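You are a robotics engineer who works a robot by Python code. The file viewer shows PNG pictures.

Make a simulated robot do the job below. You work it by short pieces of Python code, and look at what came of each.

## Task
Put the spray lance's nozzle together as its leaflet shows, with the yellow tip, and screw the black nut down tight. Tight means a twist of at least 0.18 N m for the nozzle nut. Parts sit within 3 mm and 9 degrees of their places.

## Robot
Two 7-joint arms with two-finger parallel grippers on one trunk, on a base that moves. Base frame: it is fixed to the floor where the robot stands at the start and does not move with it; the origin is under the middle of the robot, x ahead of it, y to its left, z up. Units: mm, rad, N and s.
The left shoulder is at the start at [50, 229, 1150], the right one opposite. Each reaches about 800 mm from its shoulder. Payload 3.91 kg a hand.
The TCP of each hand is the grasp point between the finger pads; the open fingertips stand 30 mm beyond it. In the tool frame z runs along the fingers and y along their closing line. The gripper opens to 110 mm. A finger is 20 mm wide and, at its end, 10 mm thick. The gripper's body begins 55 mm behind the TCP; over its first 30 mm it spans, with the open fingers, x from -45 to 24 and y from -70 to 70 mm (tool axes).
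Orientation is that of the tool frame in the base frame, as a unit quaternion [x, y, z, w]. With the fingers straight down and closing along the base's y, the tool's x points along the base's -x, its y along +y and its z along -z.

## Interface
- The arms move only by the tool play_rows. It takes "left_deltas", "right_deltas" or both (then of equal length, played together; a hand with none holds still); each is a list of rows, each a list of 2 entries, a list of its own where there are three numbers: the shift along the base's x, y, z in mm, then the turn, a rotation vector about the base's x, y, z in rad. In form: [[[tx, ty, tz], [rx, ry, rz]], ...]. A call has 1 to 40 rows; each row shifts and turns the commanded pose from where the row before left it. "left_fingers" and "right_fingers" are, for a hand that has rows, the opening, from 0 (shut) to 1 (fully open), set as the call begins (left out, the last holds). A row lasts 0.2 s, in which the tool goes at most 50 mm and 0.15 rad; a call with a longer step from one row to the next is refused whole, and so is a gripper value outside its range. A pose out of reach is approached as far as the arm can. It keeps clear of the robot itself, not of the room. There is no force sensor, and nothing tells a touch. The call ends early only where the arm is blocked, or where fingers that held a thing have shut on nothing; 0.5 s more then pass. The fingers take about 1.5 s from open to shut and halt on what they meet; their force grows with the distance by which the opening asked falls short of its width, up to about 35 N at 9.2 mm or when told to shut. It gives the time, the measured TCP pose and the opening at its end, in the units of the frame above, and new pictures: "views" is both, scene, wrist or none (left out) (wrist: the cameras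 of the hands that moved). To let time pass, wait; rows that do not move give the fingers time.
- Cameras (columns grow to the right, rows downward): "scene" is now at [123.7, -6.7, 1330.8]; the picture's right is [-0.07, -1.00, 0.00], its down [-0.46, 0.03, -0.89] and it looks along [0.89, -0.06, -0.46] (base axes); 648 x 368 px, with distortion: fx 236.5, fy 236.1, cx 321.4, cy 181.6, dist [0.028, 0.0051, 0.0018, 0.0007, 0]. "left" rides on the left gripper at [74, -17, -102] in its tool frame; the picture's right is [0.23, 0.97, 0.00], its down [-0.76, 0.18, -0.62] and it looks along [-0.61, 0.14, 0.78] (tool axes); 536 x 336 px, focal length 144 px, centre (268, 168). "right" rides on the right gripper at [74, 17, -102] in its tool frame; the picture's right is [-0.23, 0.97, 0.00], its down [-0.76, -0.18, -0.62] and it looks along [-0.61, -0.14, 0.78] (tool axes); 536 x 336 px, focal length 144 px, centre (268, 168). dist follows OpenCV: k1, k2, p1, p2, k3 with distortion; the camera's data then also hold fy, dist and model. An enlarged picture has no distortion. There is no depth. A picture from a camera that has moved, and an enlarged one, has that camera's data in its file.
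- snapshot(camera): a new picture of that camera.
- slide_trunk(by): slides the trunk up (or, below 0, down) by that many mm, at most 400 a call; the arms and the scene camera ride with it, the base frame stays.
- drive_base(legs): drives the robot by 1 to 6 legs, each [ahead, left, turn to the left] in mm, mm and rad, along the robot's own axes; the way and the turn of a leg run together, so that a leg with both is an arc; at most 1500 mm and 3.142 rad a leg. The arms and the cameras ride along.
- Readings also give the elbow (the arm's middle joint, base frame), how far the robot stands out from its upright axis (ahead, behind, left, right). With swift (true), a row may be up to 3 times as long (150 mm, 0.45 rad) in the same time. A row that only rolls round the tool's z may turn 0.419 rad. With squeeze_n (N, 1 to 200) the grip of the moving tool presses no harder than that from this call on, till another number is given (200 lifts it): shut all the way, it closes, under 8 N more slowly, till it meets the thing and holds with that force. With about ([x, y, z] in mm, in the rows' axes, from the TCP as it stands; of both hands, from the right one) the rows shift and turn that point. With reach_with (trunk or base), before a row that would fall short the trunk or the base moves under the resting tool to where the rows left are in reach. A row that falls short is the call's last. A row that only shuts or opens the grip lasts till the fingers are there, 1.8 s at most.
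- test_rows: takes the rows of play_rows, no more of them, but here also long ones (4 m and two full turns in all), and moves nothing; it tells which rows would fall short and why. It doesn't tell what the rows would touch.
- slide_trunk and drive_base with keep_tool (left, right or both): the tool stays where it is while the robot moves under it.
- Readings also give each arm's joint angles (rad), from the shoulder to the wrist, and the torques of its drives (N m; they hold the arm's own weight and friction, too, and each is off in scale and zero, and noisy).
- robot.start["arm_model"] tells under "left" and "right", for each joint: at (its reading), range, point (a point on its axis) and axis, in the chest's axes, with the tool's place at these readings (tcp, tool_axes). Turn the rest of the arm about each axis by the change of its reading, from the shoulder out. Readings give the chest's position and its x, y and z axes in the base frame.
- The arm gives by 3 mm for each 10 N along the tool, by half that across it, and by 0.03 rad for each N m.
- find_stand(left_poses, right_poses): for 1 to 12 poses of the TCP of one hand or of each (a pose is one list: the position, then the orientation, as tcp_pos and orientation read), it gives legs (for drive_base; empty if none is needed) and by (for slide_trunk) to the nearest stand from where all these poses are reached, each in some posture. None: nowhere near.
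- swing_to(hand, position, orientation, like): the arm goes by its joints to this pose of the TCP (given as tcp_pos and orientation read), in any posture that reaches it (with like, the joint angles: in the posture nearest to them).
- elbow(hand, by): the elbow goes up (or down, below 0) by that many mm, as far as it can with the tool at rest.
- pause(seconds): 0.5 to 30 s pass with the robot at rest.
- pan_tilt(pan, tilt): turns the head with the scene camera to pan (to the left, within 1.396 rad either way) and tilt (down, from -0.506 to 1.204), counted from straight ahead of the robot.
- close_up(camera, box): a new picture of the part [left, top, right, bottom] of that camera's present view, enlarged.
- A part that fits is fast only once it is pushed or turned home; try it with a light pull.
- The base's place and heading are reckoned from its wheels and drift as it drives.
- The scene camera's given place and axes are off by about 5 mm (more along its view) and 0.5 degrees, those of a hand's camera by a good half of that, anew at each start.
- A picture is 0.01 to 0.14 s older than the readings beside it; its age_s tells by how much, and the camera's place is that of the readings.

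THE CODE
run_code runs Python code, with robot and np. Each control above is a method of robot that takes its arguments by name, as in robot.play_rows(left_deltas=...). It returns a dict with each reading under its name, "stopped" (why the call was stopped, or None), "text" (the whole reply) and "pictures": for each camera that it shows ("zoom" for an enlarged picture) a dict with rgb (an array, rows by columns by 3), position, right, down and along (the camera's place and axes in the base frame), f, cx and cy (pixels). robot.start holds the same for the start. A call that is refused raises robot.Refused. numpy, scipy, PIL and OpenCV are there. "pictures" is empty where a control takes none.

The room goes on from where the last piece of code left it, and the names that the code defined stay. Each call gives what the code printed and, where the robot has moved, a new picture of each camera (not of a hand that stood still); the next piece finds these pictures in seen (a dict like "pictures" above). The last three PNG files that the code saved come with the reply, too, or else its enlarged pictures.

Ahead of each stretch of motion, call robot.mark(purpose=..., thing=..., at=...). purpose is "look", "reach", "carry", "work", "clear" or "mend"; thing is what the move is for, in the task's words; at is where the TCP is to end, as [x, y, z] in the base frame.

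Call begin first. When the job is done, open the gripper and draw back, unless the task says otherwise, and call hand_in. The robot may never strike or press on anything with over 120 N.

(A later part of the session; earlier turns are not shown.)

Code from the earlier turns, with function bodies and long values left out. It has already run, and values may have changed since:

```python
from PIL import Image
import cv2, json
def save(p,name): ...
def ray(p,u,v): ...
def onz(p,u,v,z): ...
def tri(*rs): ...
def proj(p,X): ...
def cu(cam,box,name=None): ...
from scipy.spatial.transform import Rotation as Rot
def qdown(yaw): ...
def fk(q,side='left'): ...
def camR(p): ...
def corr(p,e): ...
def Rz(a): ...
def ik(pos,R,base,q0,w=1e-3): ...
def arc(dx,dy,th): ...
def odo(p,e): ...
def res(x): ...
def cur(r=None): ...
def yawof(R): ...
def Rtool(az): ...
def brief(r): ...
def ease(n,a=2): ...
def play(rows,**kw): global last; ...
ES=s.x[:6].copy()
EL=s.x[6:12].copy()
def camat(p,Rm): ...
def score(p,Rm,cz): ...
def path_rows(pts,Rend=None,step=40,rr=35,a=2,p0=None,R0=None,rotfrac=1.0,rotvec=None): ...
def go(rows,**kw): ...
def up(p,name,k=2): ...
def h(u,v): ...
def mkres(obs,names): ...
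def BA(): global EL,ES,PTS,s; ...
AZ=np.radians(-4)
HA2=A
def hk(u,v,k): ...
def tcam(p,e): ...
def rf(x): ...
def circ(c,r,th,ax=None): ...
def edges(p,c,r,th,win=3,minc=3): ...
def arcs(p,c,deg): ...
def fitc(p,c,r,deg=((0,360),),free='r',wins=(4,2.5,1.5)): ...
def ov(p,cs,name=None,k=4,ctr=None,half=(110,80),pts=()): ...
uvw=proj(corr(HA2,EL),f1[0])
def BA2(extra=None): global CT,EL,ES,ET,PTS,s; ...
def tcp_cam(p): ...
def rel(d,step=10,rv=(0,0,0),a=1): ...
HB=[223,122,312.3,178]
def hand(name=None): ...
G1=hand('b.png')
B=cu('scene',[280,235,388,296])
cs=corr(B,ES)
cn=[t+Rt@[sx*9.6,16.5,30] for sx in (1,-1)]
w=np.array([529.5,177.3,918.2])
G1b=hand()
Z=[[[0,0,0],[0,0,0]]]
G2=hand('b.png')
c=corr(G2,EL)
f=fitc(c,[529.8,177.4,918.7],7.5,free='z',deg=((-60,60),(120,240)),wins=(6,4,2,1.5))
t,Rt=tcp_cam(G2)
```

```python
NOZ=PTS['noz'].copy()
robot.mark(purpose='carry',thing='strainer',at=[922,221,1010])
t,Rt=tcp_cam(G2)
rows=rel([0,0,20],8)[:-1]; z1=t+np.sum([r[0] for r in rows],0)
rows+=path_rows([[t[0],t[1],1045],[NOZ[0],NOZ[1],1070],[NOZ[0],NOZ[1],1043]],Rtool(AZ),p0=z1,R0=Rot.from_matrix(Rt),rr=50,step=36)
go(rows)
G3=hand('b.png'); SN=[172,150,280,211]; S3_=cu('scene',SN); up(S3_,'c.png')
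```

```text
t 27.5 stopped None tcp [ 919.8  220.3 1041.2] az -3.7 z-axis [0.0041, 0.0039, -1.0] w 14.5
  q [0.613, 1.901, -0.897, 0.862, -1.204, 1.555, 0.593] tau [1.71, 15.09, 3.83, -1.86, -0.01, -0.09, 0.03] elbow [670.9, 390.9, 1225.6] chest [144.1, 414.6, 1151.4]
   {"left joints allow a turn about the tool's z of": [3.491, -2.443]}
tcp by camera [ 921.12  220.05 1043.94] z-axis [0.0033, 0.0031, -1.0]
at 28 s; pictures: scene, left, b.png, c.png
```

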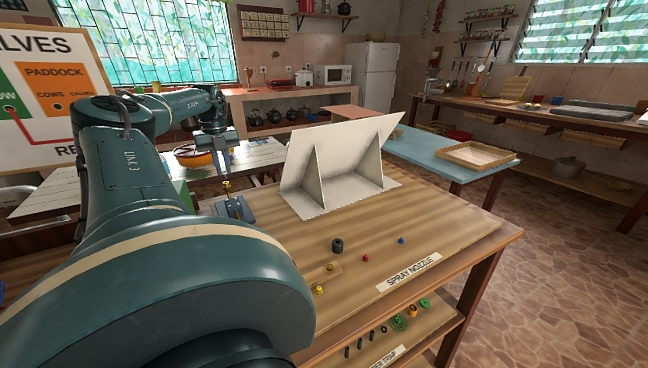

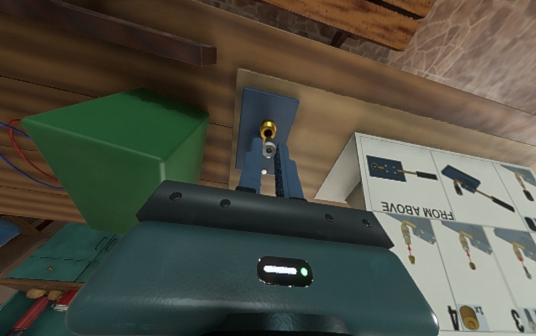

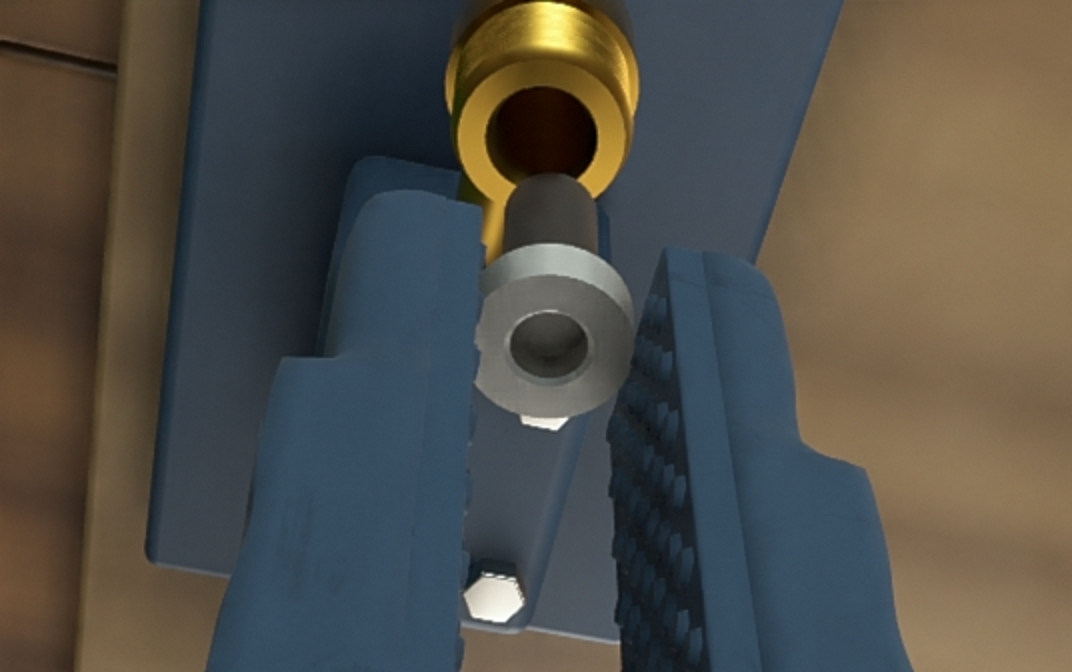

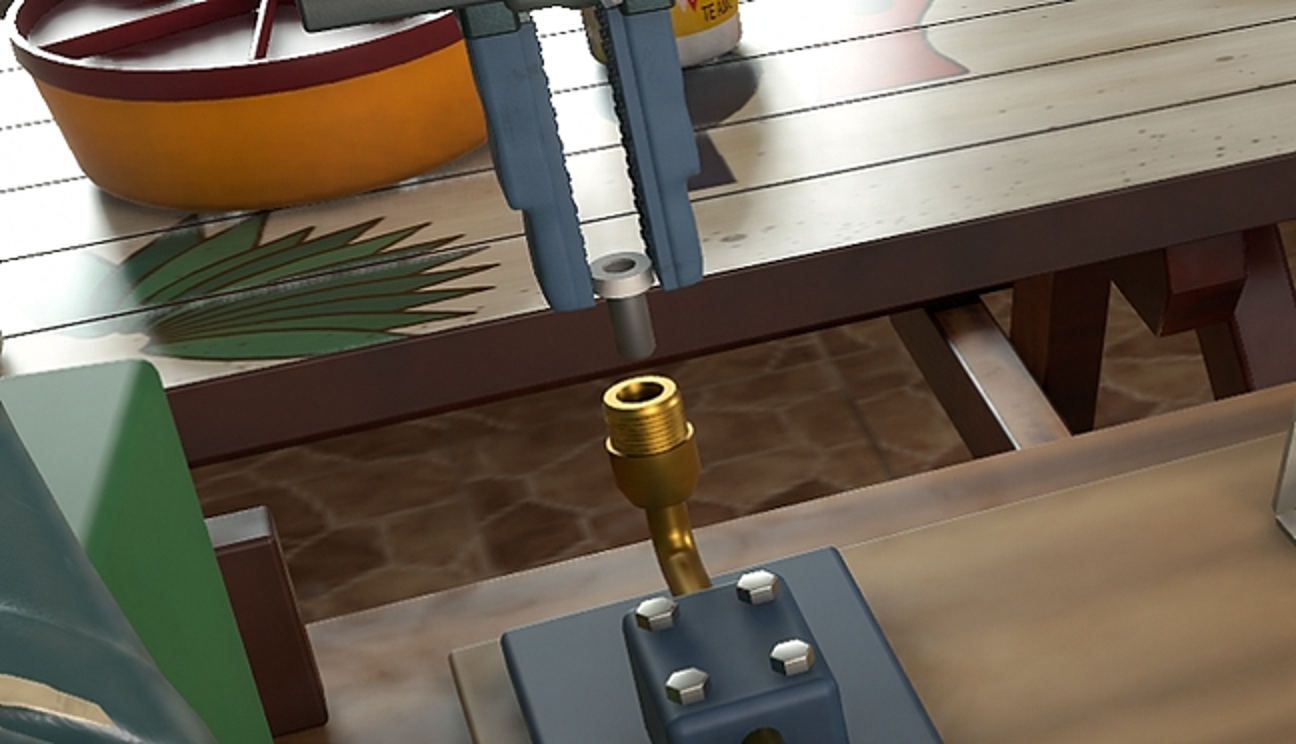

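```python
HB=[223,112,312.3,168]
G3=hand(); c=corr(G3,EL); cs=corr(S3_,ES)
def rayto(p,X): d=np.array(X)-p['position']; return p['position'],d/np.linalg.norm(d)
t,Rt=tcp_cam(G3)
fw=fitc(c,t+Rt@[0,0,25.3],7.5,free='z',deg=((-60,60),(120,240))); print('collar hand',fw,Rt.T@(fw[0]-t))
fws=fitc(cs,onz(cs,*h(620,266),fw[0][2]),7.5,free='',wins=(2,1.5)); print('collar scene',fws)
W,e=tri(rayto(c,fw[0]),rayto(cs,fws[0])); print('collar tri',W,e)
n0=onz(c,*(hk(541,137,2)+[0,60]),NOZ[2])
fn=fitc(c,n0,6.0,deg=((-120,120),)); print('bore hand',fn)
fo=fitc(c,fn[0],9.3,deg=((-140,140),),wins=(2,1.5)); print('rim hand',fo)
fns=fitc(cs,onz(cs,*h(640,392),NOZ[2]),fn[1],free='r',wins=(2,1.5)); print('bore scene',fns)
Nn,e=tri(rayto(c,fn[0]),rayto(cs,fns[0])); print('bore tri',Nn,e); print('offset',Nn-W)
cc=[(Nn,fn[1]),(Nn,fo[1]),(W,7.5,(0,255,0)),(W-[0,0,5],7.5,(0,255,0)),(W-[0,0,24],4.5,(0,255,255))]
ov(c,cc,'a.png',half=(110,125),ctr=proj(c,W-[0,0,18])); ov(cs,cc,'b.png',k=6,half=(70,80),ctr=proj(cs,W-[0,0,25]))
```

```text
tcp by camera [ 921.12  220.05 1043.94] z-axis [0.0033, 0.0031, -1.0]
collar hand (array([ 919.77,  219.96, 1016.3 ]), 7.5, 0.039, 54) [-1.42  0.26 27.63]
collar scene (array([ 922.66,  219.41, 1016.3 ]), 7.5, 0.424, 83)
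collar tri [ 920.37  219.92 1017.33] [0.14, 0.14]
bore hand (array([923.35, 221.4 , 981.56]), 5.786, 0.004, 60)
rim hand (array([923.78, 221.48, 981.56]), 9.385, 0.045, 29)
bore scene (array([921.23, 221.33, 981.56]), 5.721, 0.002, 88)
bore tri [922.93 221.2  980.7 ] [0.14, 0.14]
offset [  2.56   1.28 -36.63]
at 28 s; pictures: a.png, b.png
```

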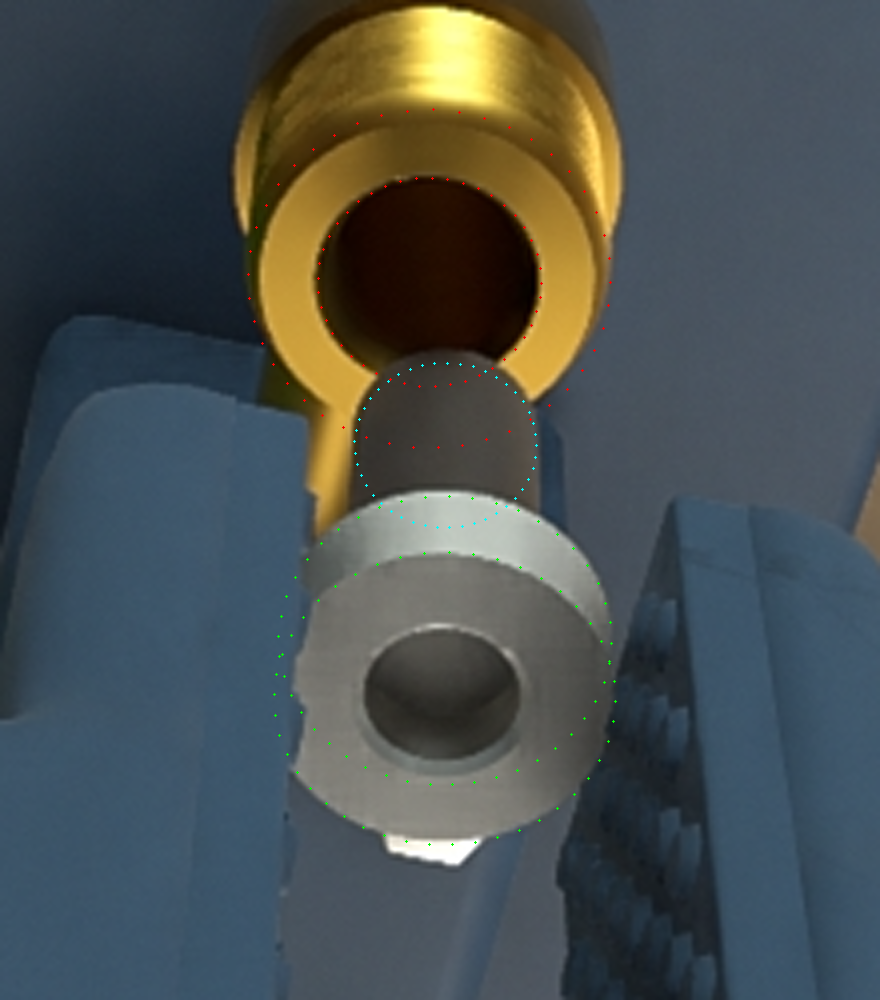

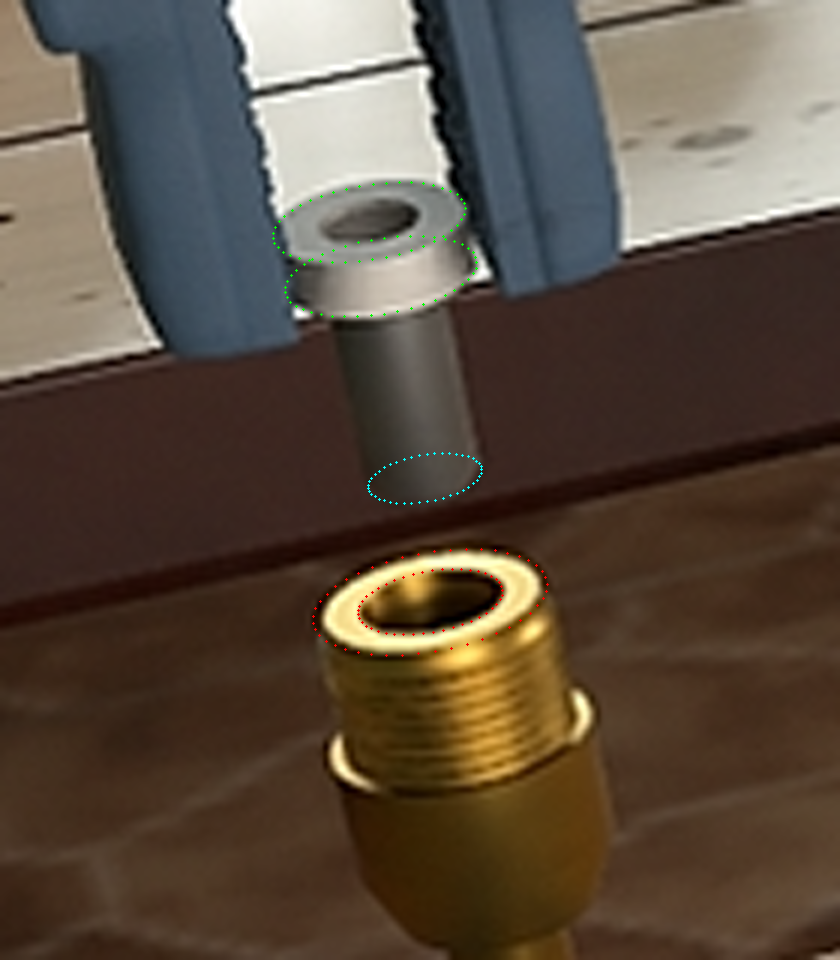

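```python
BORE_UV=proj(cs,fns[0]); NOZ=Nn.copy()
play(rel([2.2,1.3,-9.5],5))
G4=hand(); S4_=cu('scene',SN); c=corr(G4,EL); cs=corr(S4_,ES); t,Rt=tcp_cam(G4)
def both(cc,ctr,hh=(110,110),hs=(70,75)):
    a=ov(c,cc,None,half=hh,ctr=proj(c,ctr)); b=ov(cs,cc,None,k=6,half=hs,ctr=proj(cs,ctr)); H_=max(a.shape[0],b.shape[0])
    Image.fromarray(np.concatenate([np.pad(i,((0,H_-i.shape[0]),(0,0),(0,0))) for i in (a,b)],1)).save('a.png')
Wt=tcp_cam(G3)[1].T@(W-tcp_cam(G3)[0]); print(Wt); W=t+Rt@Wt
fn=fitc(c,NOZ,5.8,free='',deg=((-80,80),),wins=(6,4,2,1.5)); print(fn,'offset',fn[0]-W)
both([(fn[0],5.8),(W,7.5,(0,255,0)),(W-[0,0,5],7.5,(0,255,0)),(W-[0,0,24],4.5,(0,255,255))],W-[0,0,15])
```

```text
t 28.2 stopped None tcp [ 921.9  222.2 1030.9] az -3.7 z-axis [0.0061, 0.0018, -1.0] w 14.5
  q [0.628, 1.897, -0.942, 0.867, -1.19, 1.527, 0.59] tau [1.53, 14.38, 4.12, -2.32, 0.02, -0.07, 0.02] elbow [670.8, 389.5, 1223.6] chest [144.2, 414.6, 1151.4]
   {"left joints allow a turn about the tool's z of": [3.491, -2.443]}
tcp by camera [ 922.68  222.45 1032.99] z-axis [0.0039, 0.002, -1.0]
[-0.82  0.26 26.61]
(array([923.88, 221.88, 980.7 ]), 5.8, 0.047, 40) offset [  1.93  -0.42 -25.68]
at 28 s; pictures: scene, left, a.png
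```

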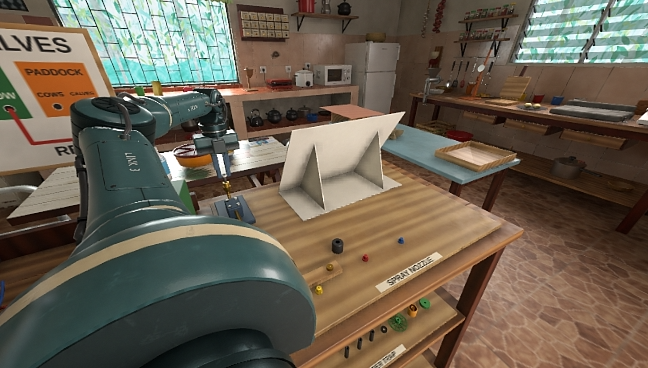

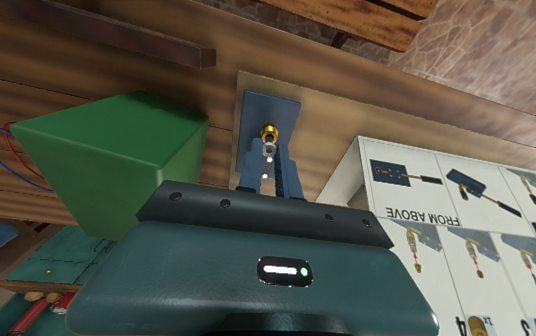

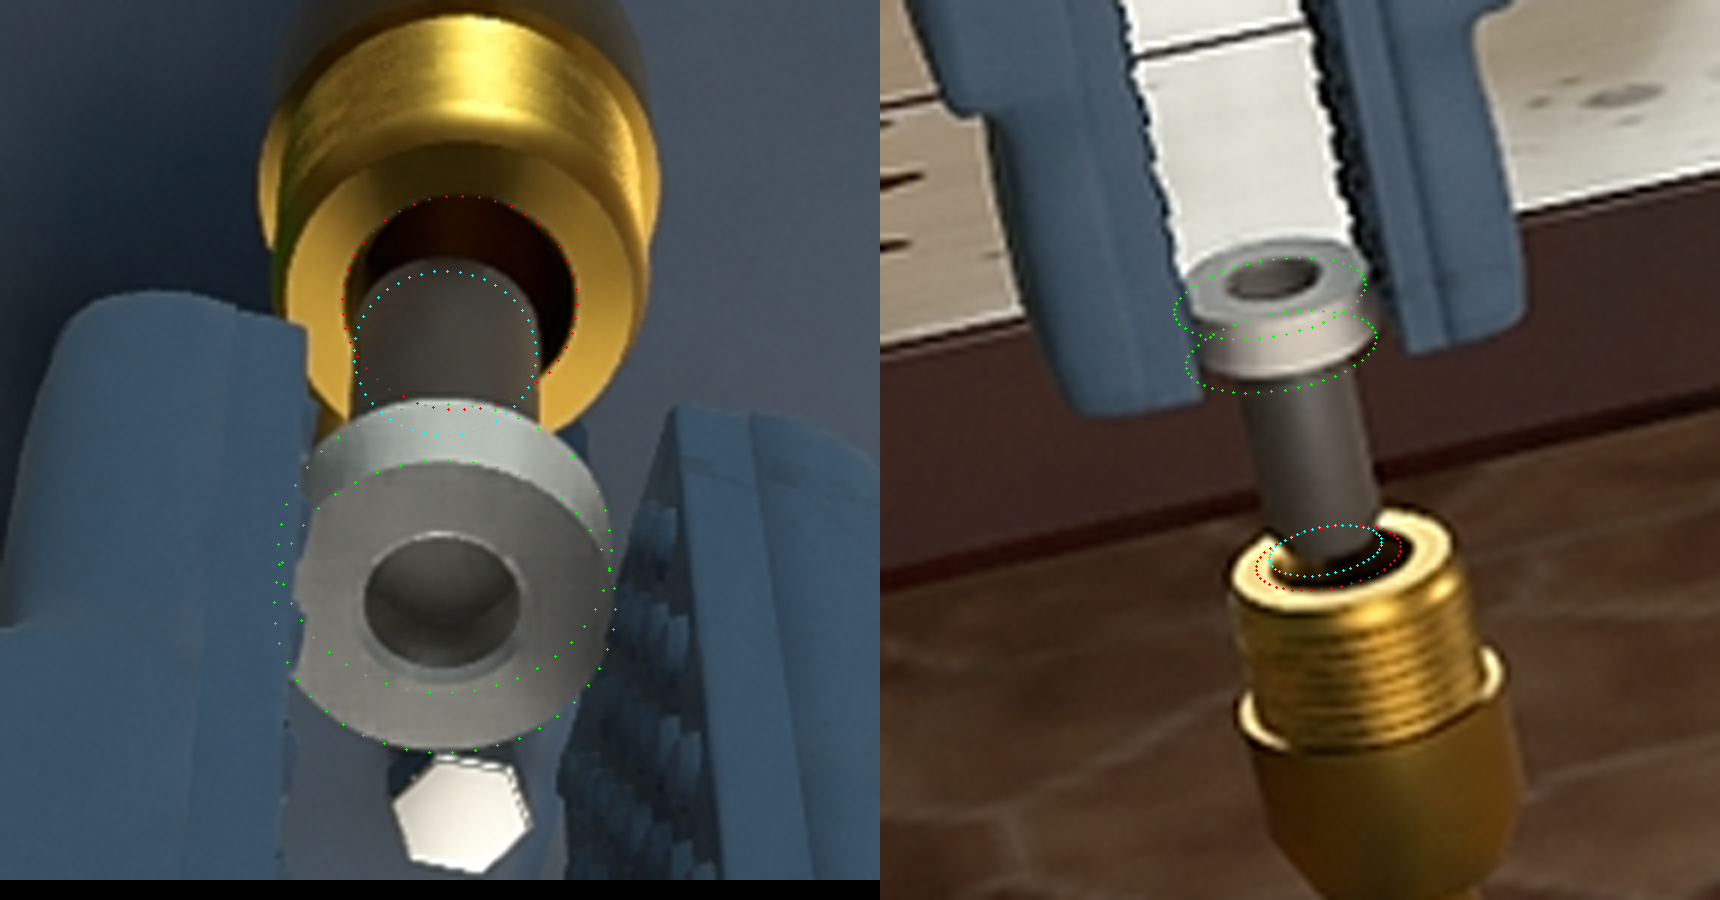

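```python
def shift_of(pa,pb,uv,half=(18,14),srch=40):
    """where the patch round uv in picture pa is found in pb (sub-pixel)"""
    k=4; A=cv2.resize(pa['rgb'],None,fx=k,fy=k,interpolation=cv2.INTER_CUBIC); B=cv2.resize(pb['rgb'],None,fx=k,fy=k,interpolation=cv2.INTER_CUBIC)
    x0,y0=int((uv[0]-half[0])*k),int((uv[1]-half[1])*k); T=A[y0:y0+2*half[1]*k,x0:x0+2*half[0]*k]
    X0,Y0=max(0,x0-srch*k),max(0,y0-srch*k); m=cv2.matchTemplate(B[Y0:y0+T.shape[0]+srch*k,X0:x0+T.shape[1]+srch*k],T,cv2.TM_CCOEFF_NORMED)
    _,v,_,l=cv2.minMaxLoc(m); return np.array(uv)+np.array([l[0]+X0-x0,l[1]+Y0-y0])/k,round(v,3)
uv3=proj(corr(S3_,ES),fws[0]); uv4,sc=shift_of(S3_,S4_,uv3); print(uv3,uv4,sc)
W4,e=tri(rayto(c,W),ray(cs,*uv4)); N4,e2=tri(rayto(c,fn[0]),ray(cs,*BORE_UV)); print(W4,N4,e,e2,'offset',N4-W4)
print(shift_of(S3_,S4_,h(757,587)),h(757,587))
```

```text
[309.38 132.45] [308.13 148.95] 0.981
[ 922.65  222.   1007.65] [923.61 221.36 980.31] [0.44, 0.44] [0.49, 0.49] offset [  0.96  -0.63 -27.34]
(array([378.25, 293.25]), 0.999) (378.25, 293.25)
at 28 s; pictures: none, as the robot has not moved
```

```python
play([[[0.6,-0.6,-1.5],[0,0,0]]]+rel([0.2,0,-17.5],5))
G5=hand(); S5_=cu('scene',SN); c=corr(G5,EL); cs=corr(S5_,ES); t,Rt=tcp_cam(G5); W=t+Rt@Wt
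uv5,sc=shift_of(S4_,S5_,uv4,srch=50); print(sc)
W5,e=tri(rayto(c,W),ray(cs,*uv5))
c4=corr(G4,EL); fo=fitc(c4,fn[0],8.9,deg=((-110,110),),wins=(2,1.5)); print('rim',fo)
fn5=fitc(c,fn[0],fo[1],free='',deg=((-60,60),),wins=(5,3,2,1.5)); N5,e2=tri(rayto(c,fn5[0]),ray(cs,*BORE_UV)); print(W5,N5,'offset',N5-W5)
both([(N5,fo[1]),(W5,7.5,(0,255,0)),(W5-[0,0,5],7.5,(0,255,0))],W5-[0,0,10])
```

```text
t 29.7 stopped None tcp [ 922.6  221.5 1012.8] az -3.6 z-axis [0.0041, 0.0019, -1.0] w 14.5
  q [0.644, 1.881, -0.998, 0.873, -1.173, 1.484, 0.588] tau [1.37, 14.11, 4.04, -2.42, -0.02, -0.06, 0.05] elbow [674.0, 387.2, 1221.0] chest [144.2, 414.6, 1151.4]
   {"left joints allow a turn about the tool's z of": [3.491, -2.443]}
tcp by camera [ 923.4   221.3  1014.92] z-axis [0.0037, 0.0014, -1.0]
0.682
rim (array([923.97, 221.9 , 980.7 ]), 8.571, 0.007, 51)
[ 930.97  221.13 1002.38] [924.01 221.22 980.15] offset [ -6.96   0.08 -22.24]
at 30 s; pictures: scene, left, a.png
```

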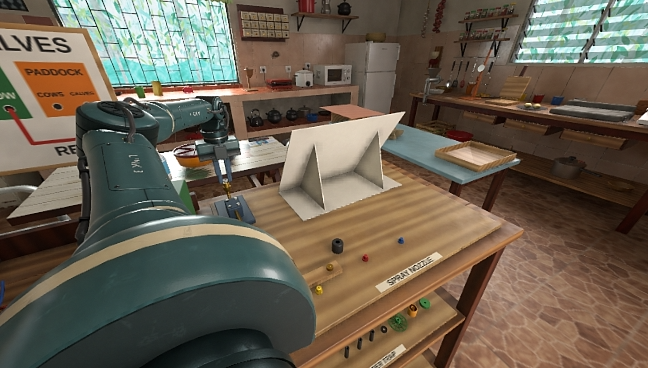

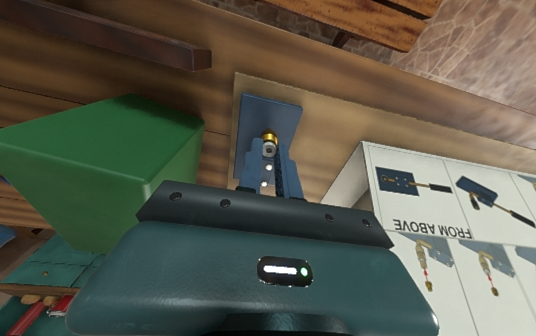

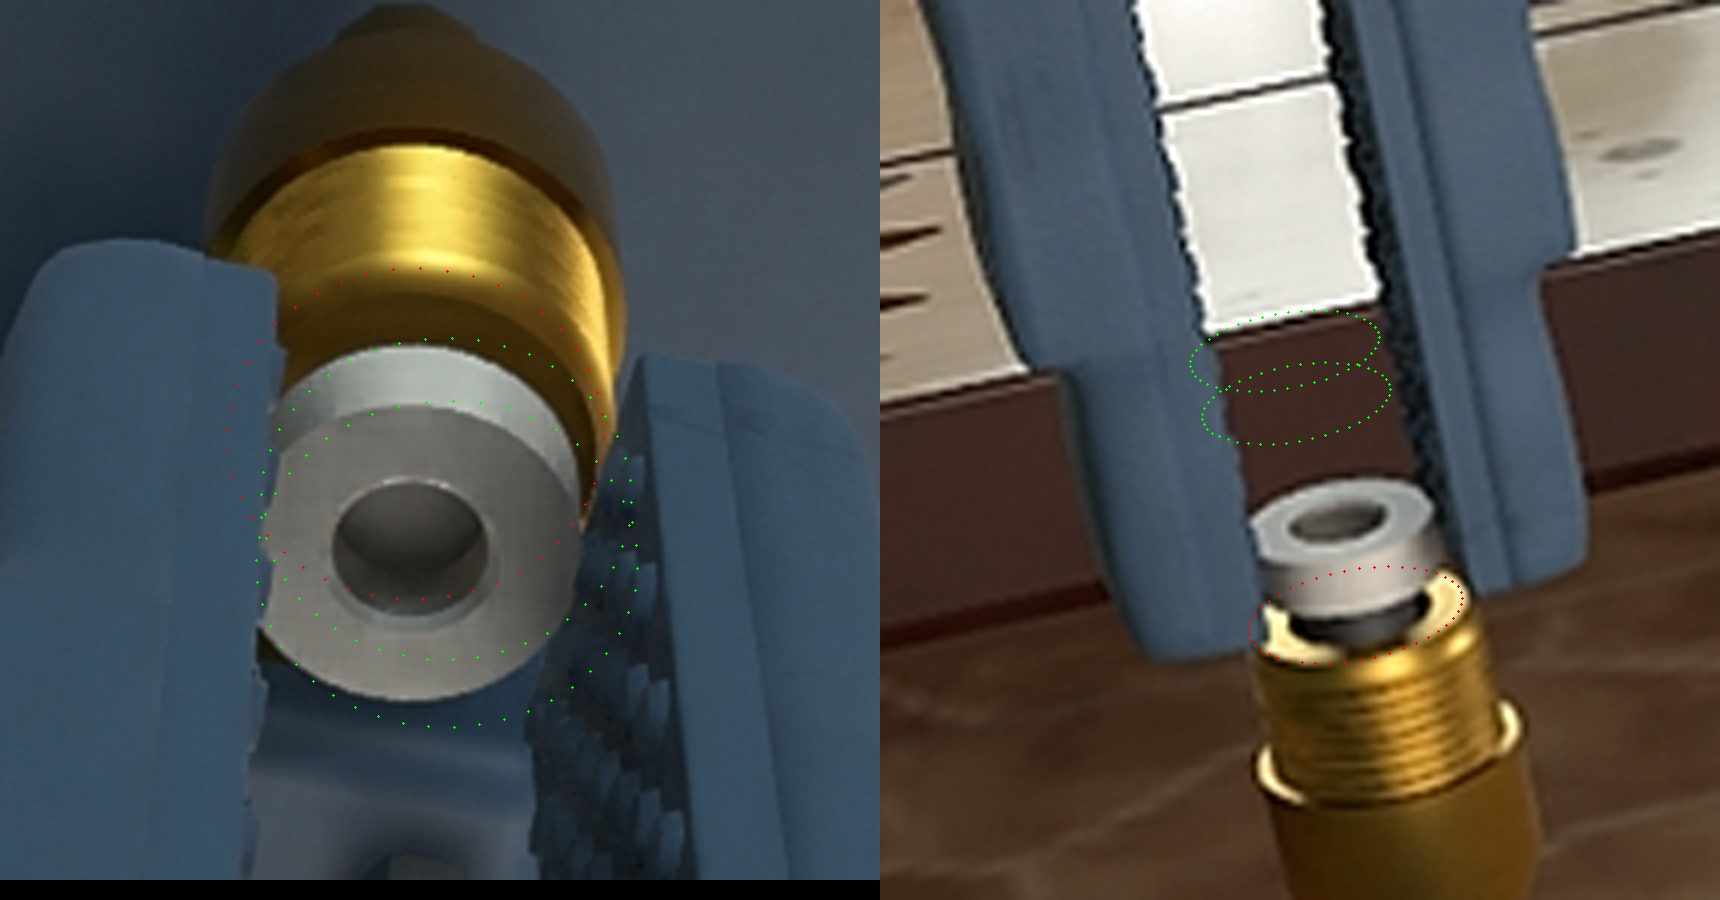

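```python
fh=fitc(cs,W+[0,0,1],3.6,free='r',wins=(3,2,1.5)); print(fh)
W5,e=tri(rayto(c,W),rayto(cs,fh[0]))
# shoulder of the body, as seen before and now
fs4=fitc(c4,N4-[0,0,12]+[0,0.5,0],10.0,free='z',deg=((-50,50),),wins=(5,3,2,1.5)); print('thread foot',fs4)
fs4=fitc(c4,fs4[0],10.0,free='',deg=((-50,50),)); 
fs5=fitc(c,fs4[0],10.0,free='',deg=((-50,50),),wins=(5,3,2,1.5)); print(fs5)
N5,e2=tri(rayto(c,fn[0]+fs5[0]-fs4[0]),ray(cs,*BORE_UV)); print(W5,N5,'offset',N5-W5)
both([(N5,fo[1]),(fs5[0],10),(W5,7.5,(0,255,0)),(W5-[0,0,5],7.5,(0,255,0))],W5-[0,0,10])
```

```text
(array([923.27, 221.2 , 989.3 ]), 3.752, 0.02, 90)
thread foot (array([929.09, 222.27, 981.54]), 10.0, 0.036, 20)
(array([928.84, 222.26, 981.54]), 10.0, 0.096, 18)
[923.26 221.21 989.3 ] [923.4  221.42 980.44] offset [ 0.14  0.2  -8.86]
at 30 s; pictures: a.png
```

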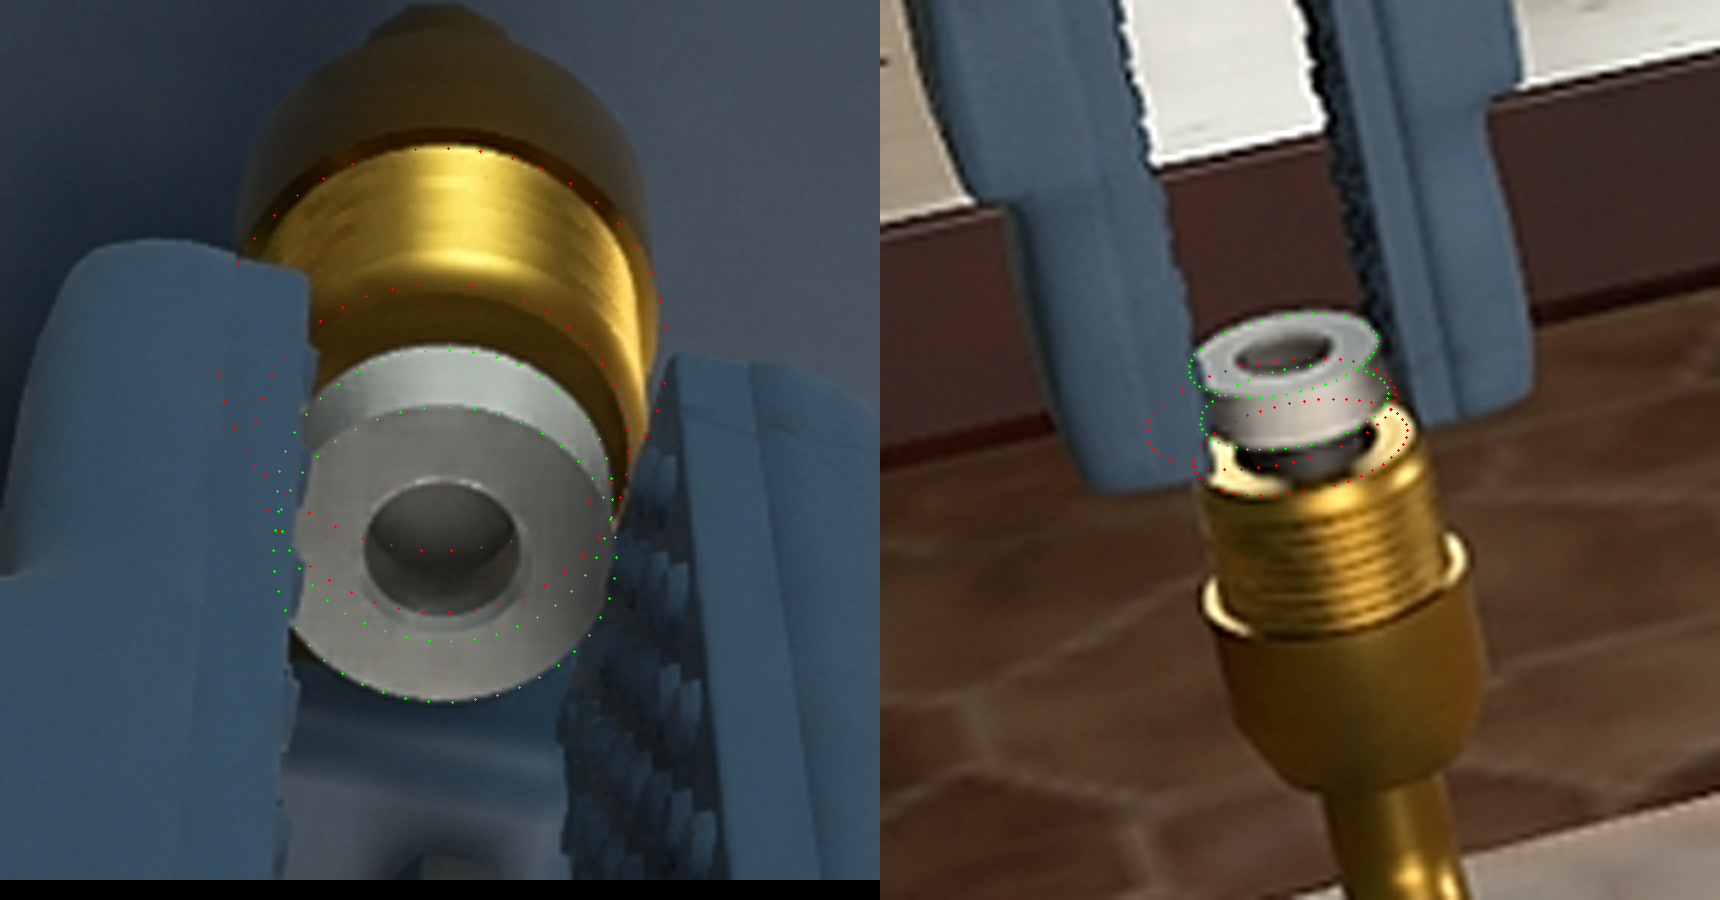

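```python
robot.mark(purpose='work',thing='strainer',at=[922,221,1008])
play(rel([0,0.2,-5.4],3))
G6=hand(); S6_=cu('scene',SN); c=corr(G6,EL); cs=corr(S6_,ES); t,Rt=tcp_cam(G6); W=t+Rt@Wt
fh=fitc(cs,NOZ+[0,0,5],3.7,free='r',wins=(3,2,1.5)); print(fh)
W6,e=tri(rayto(c,W),rayto(cs,fh[0])); print(W6)
both([(W6,7.5,(0,255,0)),(W6-[0,0,5],7.5,(0,255,0))],W6-[0,0,10])
```

```text
t 30.4 stopped None tcp [ 923.9  223.4 1009.4] az -3.6 z-axis [0.006, -0.0002, -1.0] w 14.5
  q [0.649, 1.88, -1.016, 0.874, -1.166, 1.47, 0.588] tau [1.08, 11.9, 2.82, -1.68, -0.02, 0.14, 0.03] elbow [673.9, 386.4, 1220.9] chest [143.0, 414.3, 1150.6]
   {"left joints allow a turn about the tool's z of": [3.491, -2.443]}
tcp by camera [ 923.53  220.9  1011.18] z-axis [0.0071, 0.0018, -1.0]
(array([923.85, 220.89, 985.7 ]), 3.693, 0.016, 90)
[923.64 220.89 985.8 ]
at 30 s; pictures: scene, left, a.png
```

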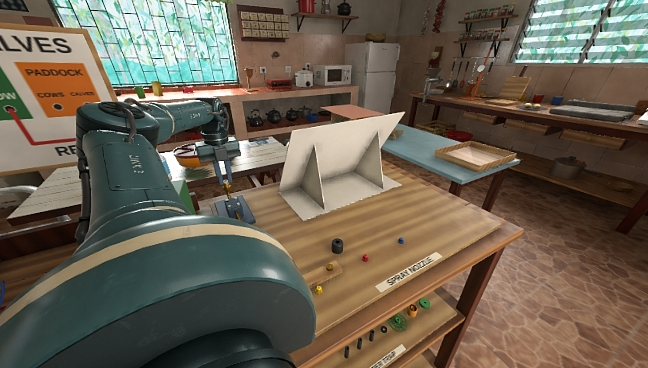

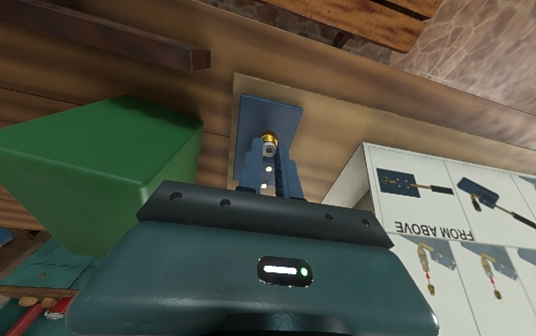

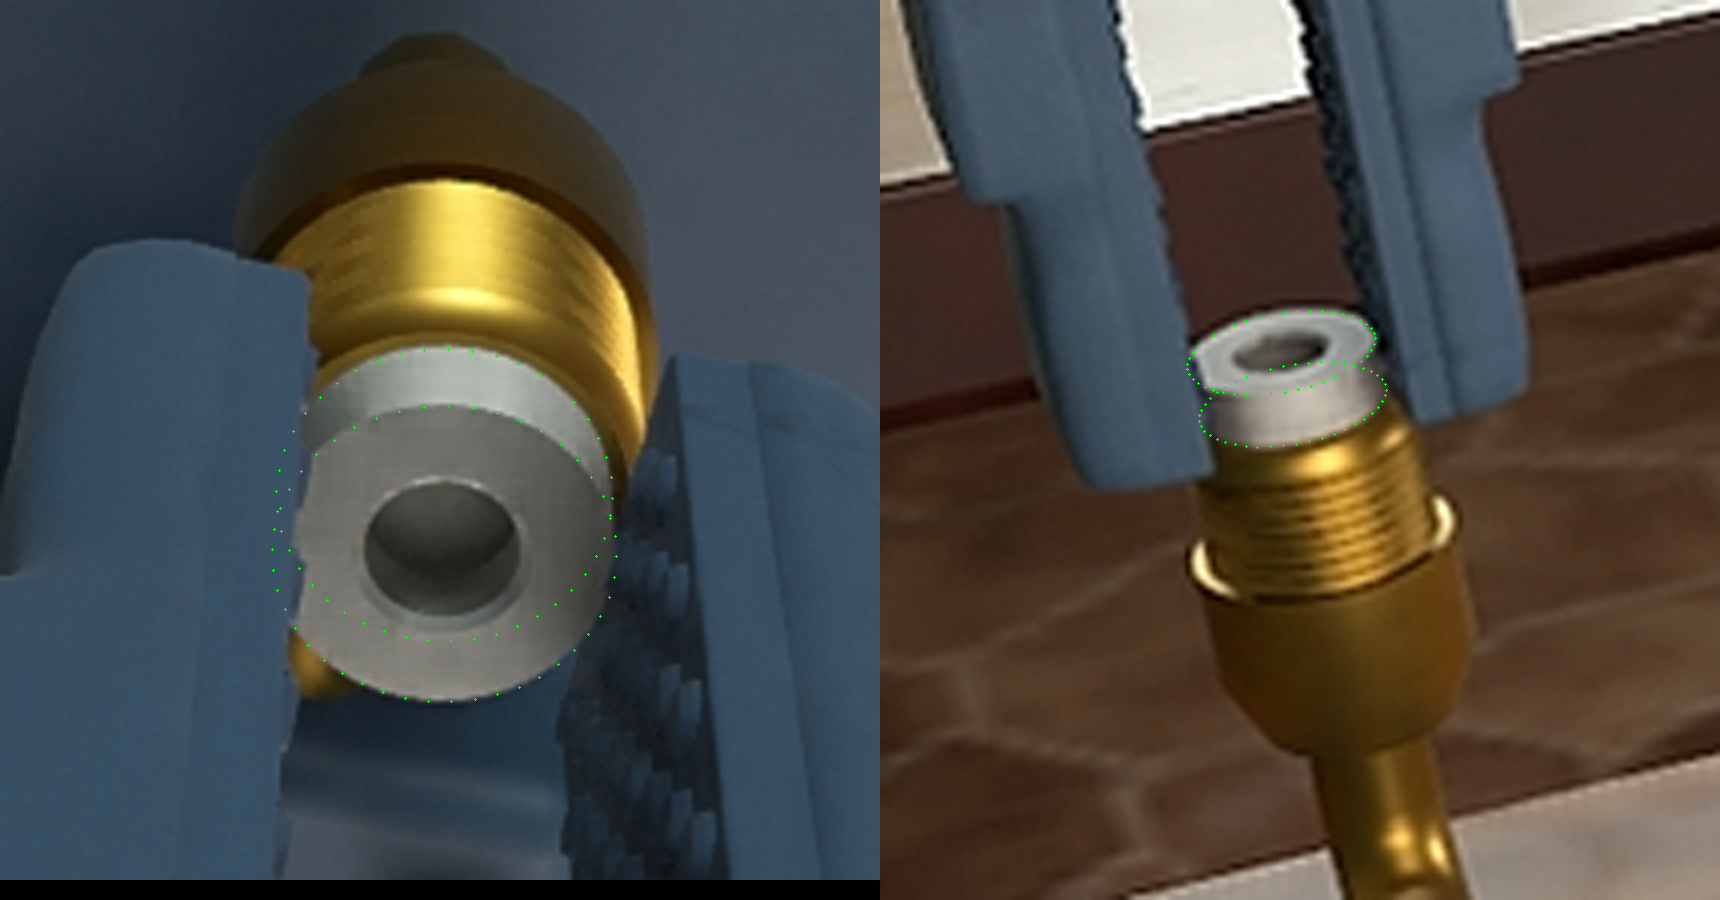

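```python
robot.mark(purpose='clear',thing='strainer',at=[923,221,1045])
play([[[0,0,1.0],[0,0,0]]]+Z*2,left_fingers=32/110)
robot.mark(purpose='reach',thing='brass swirl core',at=[526,108,936])
t,Rt=tcp_cam(cu('left',HB)); C0=PTS['core']
go(path_rows([[t[0],t[1],1060],[700,185,1060],[C0[0],C0[1],1020],[C0[0],C0[1],941]],Rtool(AZ),p0=t,R0=Rot.from_matrix(Rt),rr=40,step=38,a=3))
HB2=[223,122,312.3,178]; SP=[280,235,388,296]
G7=hand('b.png'); S7_=cu('scene',SP); c=corr(G7,EL); cs=corr(S7_,ES); t,Rt=tcp_cam(G7); up(S7_,'c.png'); SN7=cu('scene',SN); up(SN7,'a.png')
```

```text
t 31.8 stopped None tcp [ 922.7  222.  1008.7] az -3.6 z-axis [0.006, -0.0002, -1.0] w 31.4
  q [0.651, 1.881, -1.023, 0.881, -1.162, 1.464, 0.59] tau [1.28, 14.8, 4.18, -2.55, 0.01, -0.01, 0.04] elbow [674.5, 390.3, 1219.5] chest [143.8, 414.5, 1151.3]
   {"left joints allow a turn about the tool's z of": [3.491, -2.443]}
t 35.7 stopped None tcp [525.3 110.2 938.1] az -4.1 z-axis [0.0019, -0.0021, -1.0] w 31.4
  q [0.246, 1.852, -0.487, 2.278, -1.506, 1.22, 2.121] tau [4.87, 9.94, 4.35, -0.32, 0.08, -0.03, -0.04] elbow [670.7, 352.4, 1229.1] chest [144.0, 414.7, 1149.5]
   {"left joints allow a turn about the tool's z of": [5.061, -0.873]}
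tcp by camera [524.48 110.07 940.29] z-axis [0.0018, -0.0008, -1.0]
at 36 s; pictures: scene, left, b.png, c.png, a.png
```

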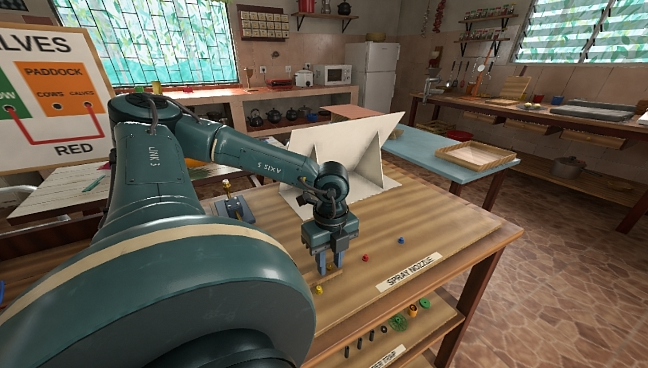

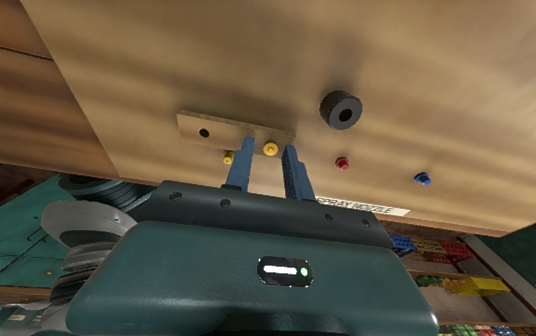

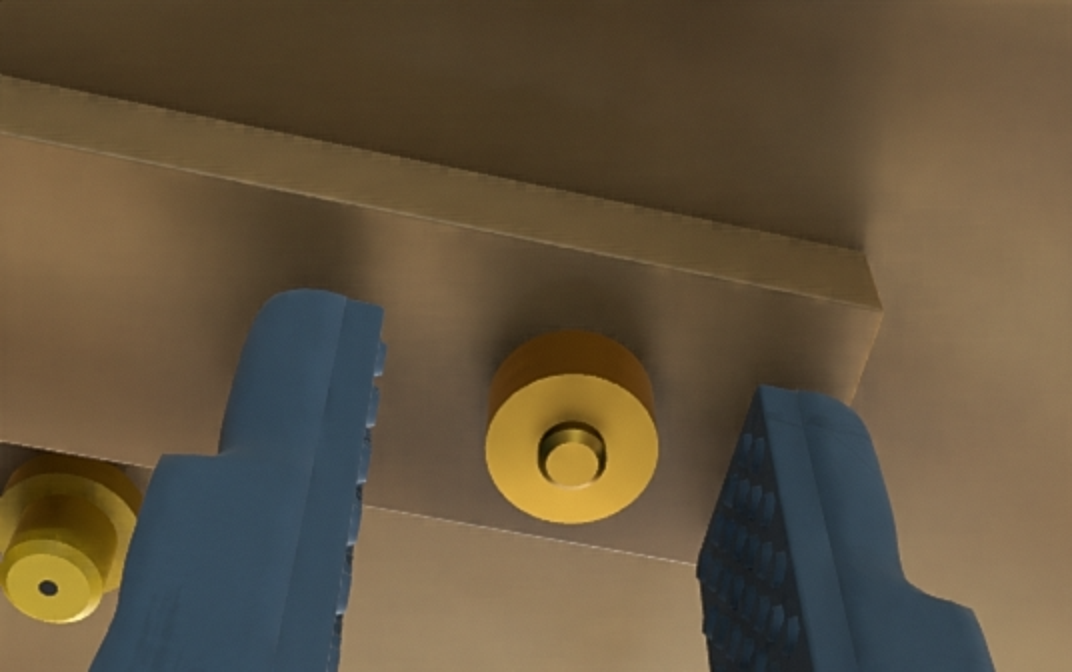

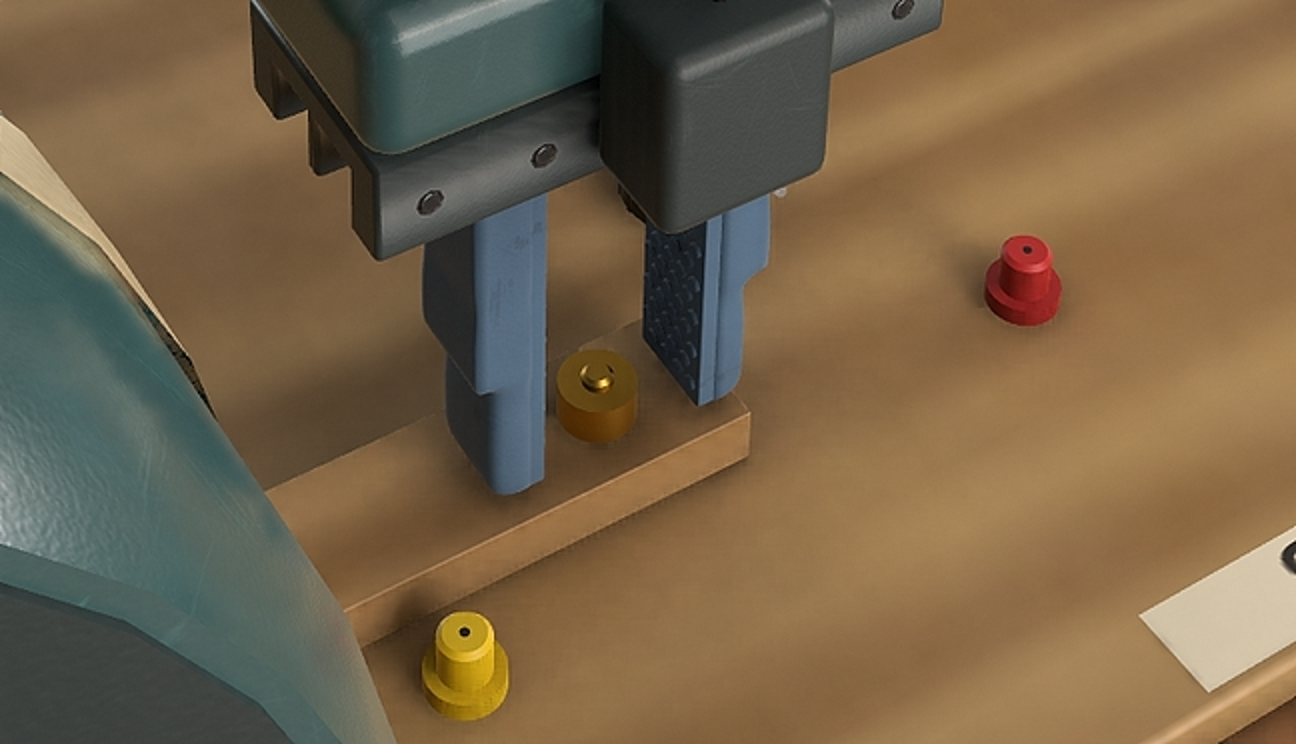

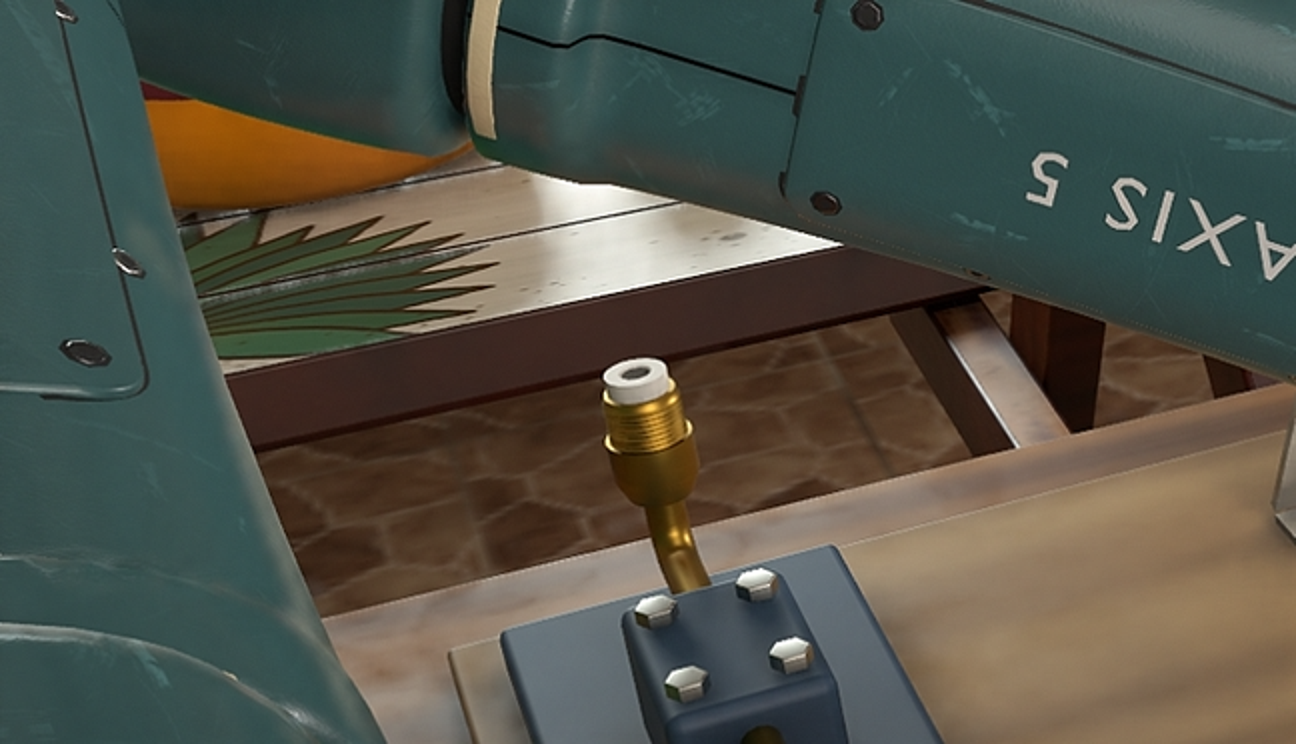

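```python
f=fitc(c,onz(c,*h(572,448),912.5),7.5,free='z'); print(f,'tool',Rt.T@(f[0]-t))
f_r=fitc(c,onz(c,*h(572,448),912.5),7.5,free='r'); print(f_r)
fs=fitc(cs,onz(cs,*h(597,380),912.5),7.5,free='r',wins=(2,1.5)); print(fs)
K,e=tri(rayto(c,f[0]),rayto(cs,fs[0])); print(K,e,'offset',K-(t+Rt@[0,0,30]))
cn=[t+Rt@[sx*9.6,sy*16.3,30] for sx in (1,-1) for sy in (1,-1)]
cc=[(K,7.5),(K-[0,0,8],7.5,(0,255,0)),(K+[0,0,2.5],2.2,(0,0,255)),(K,2.9,(0,0,255))]
ov(c,cc,'a.png'); ov(cs,cc,'b.png',k=6,half=(80,60),pts=cn)
```

```text
(array([526.36, 108.39, 914.55]), 7.5, 0.02, 90) tool [ 1.95  1.53 25.74]
(array([525.14, 108.17, 912.5 ]), 7.618, 0.021, 90)
(array([526.32, 107.25, 912.5 ]), 7.515, 0.009, 89)
[525.62 108.04 913.5 ] [0.25, 0.25] offset [ 1.09 -2.01  3.21]
at 36 s; pictures: a.png, b.png
```

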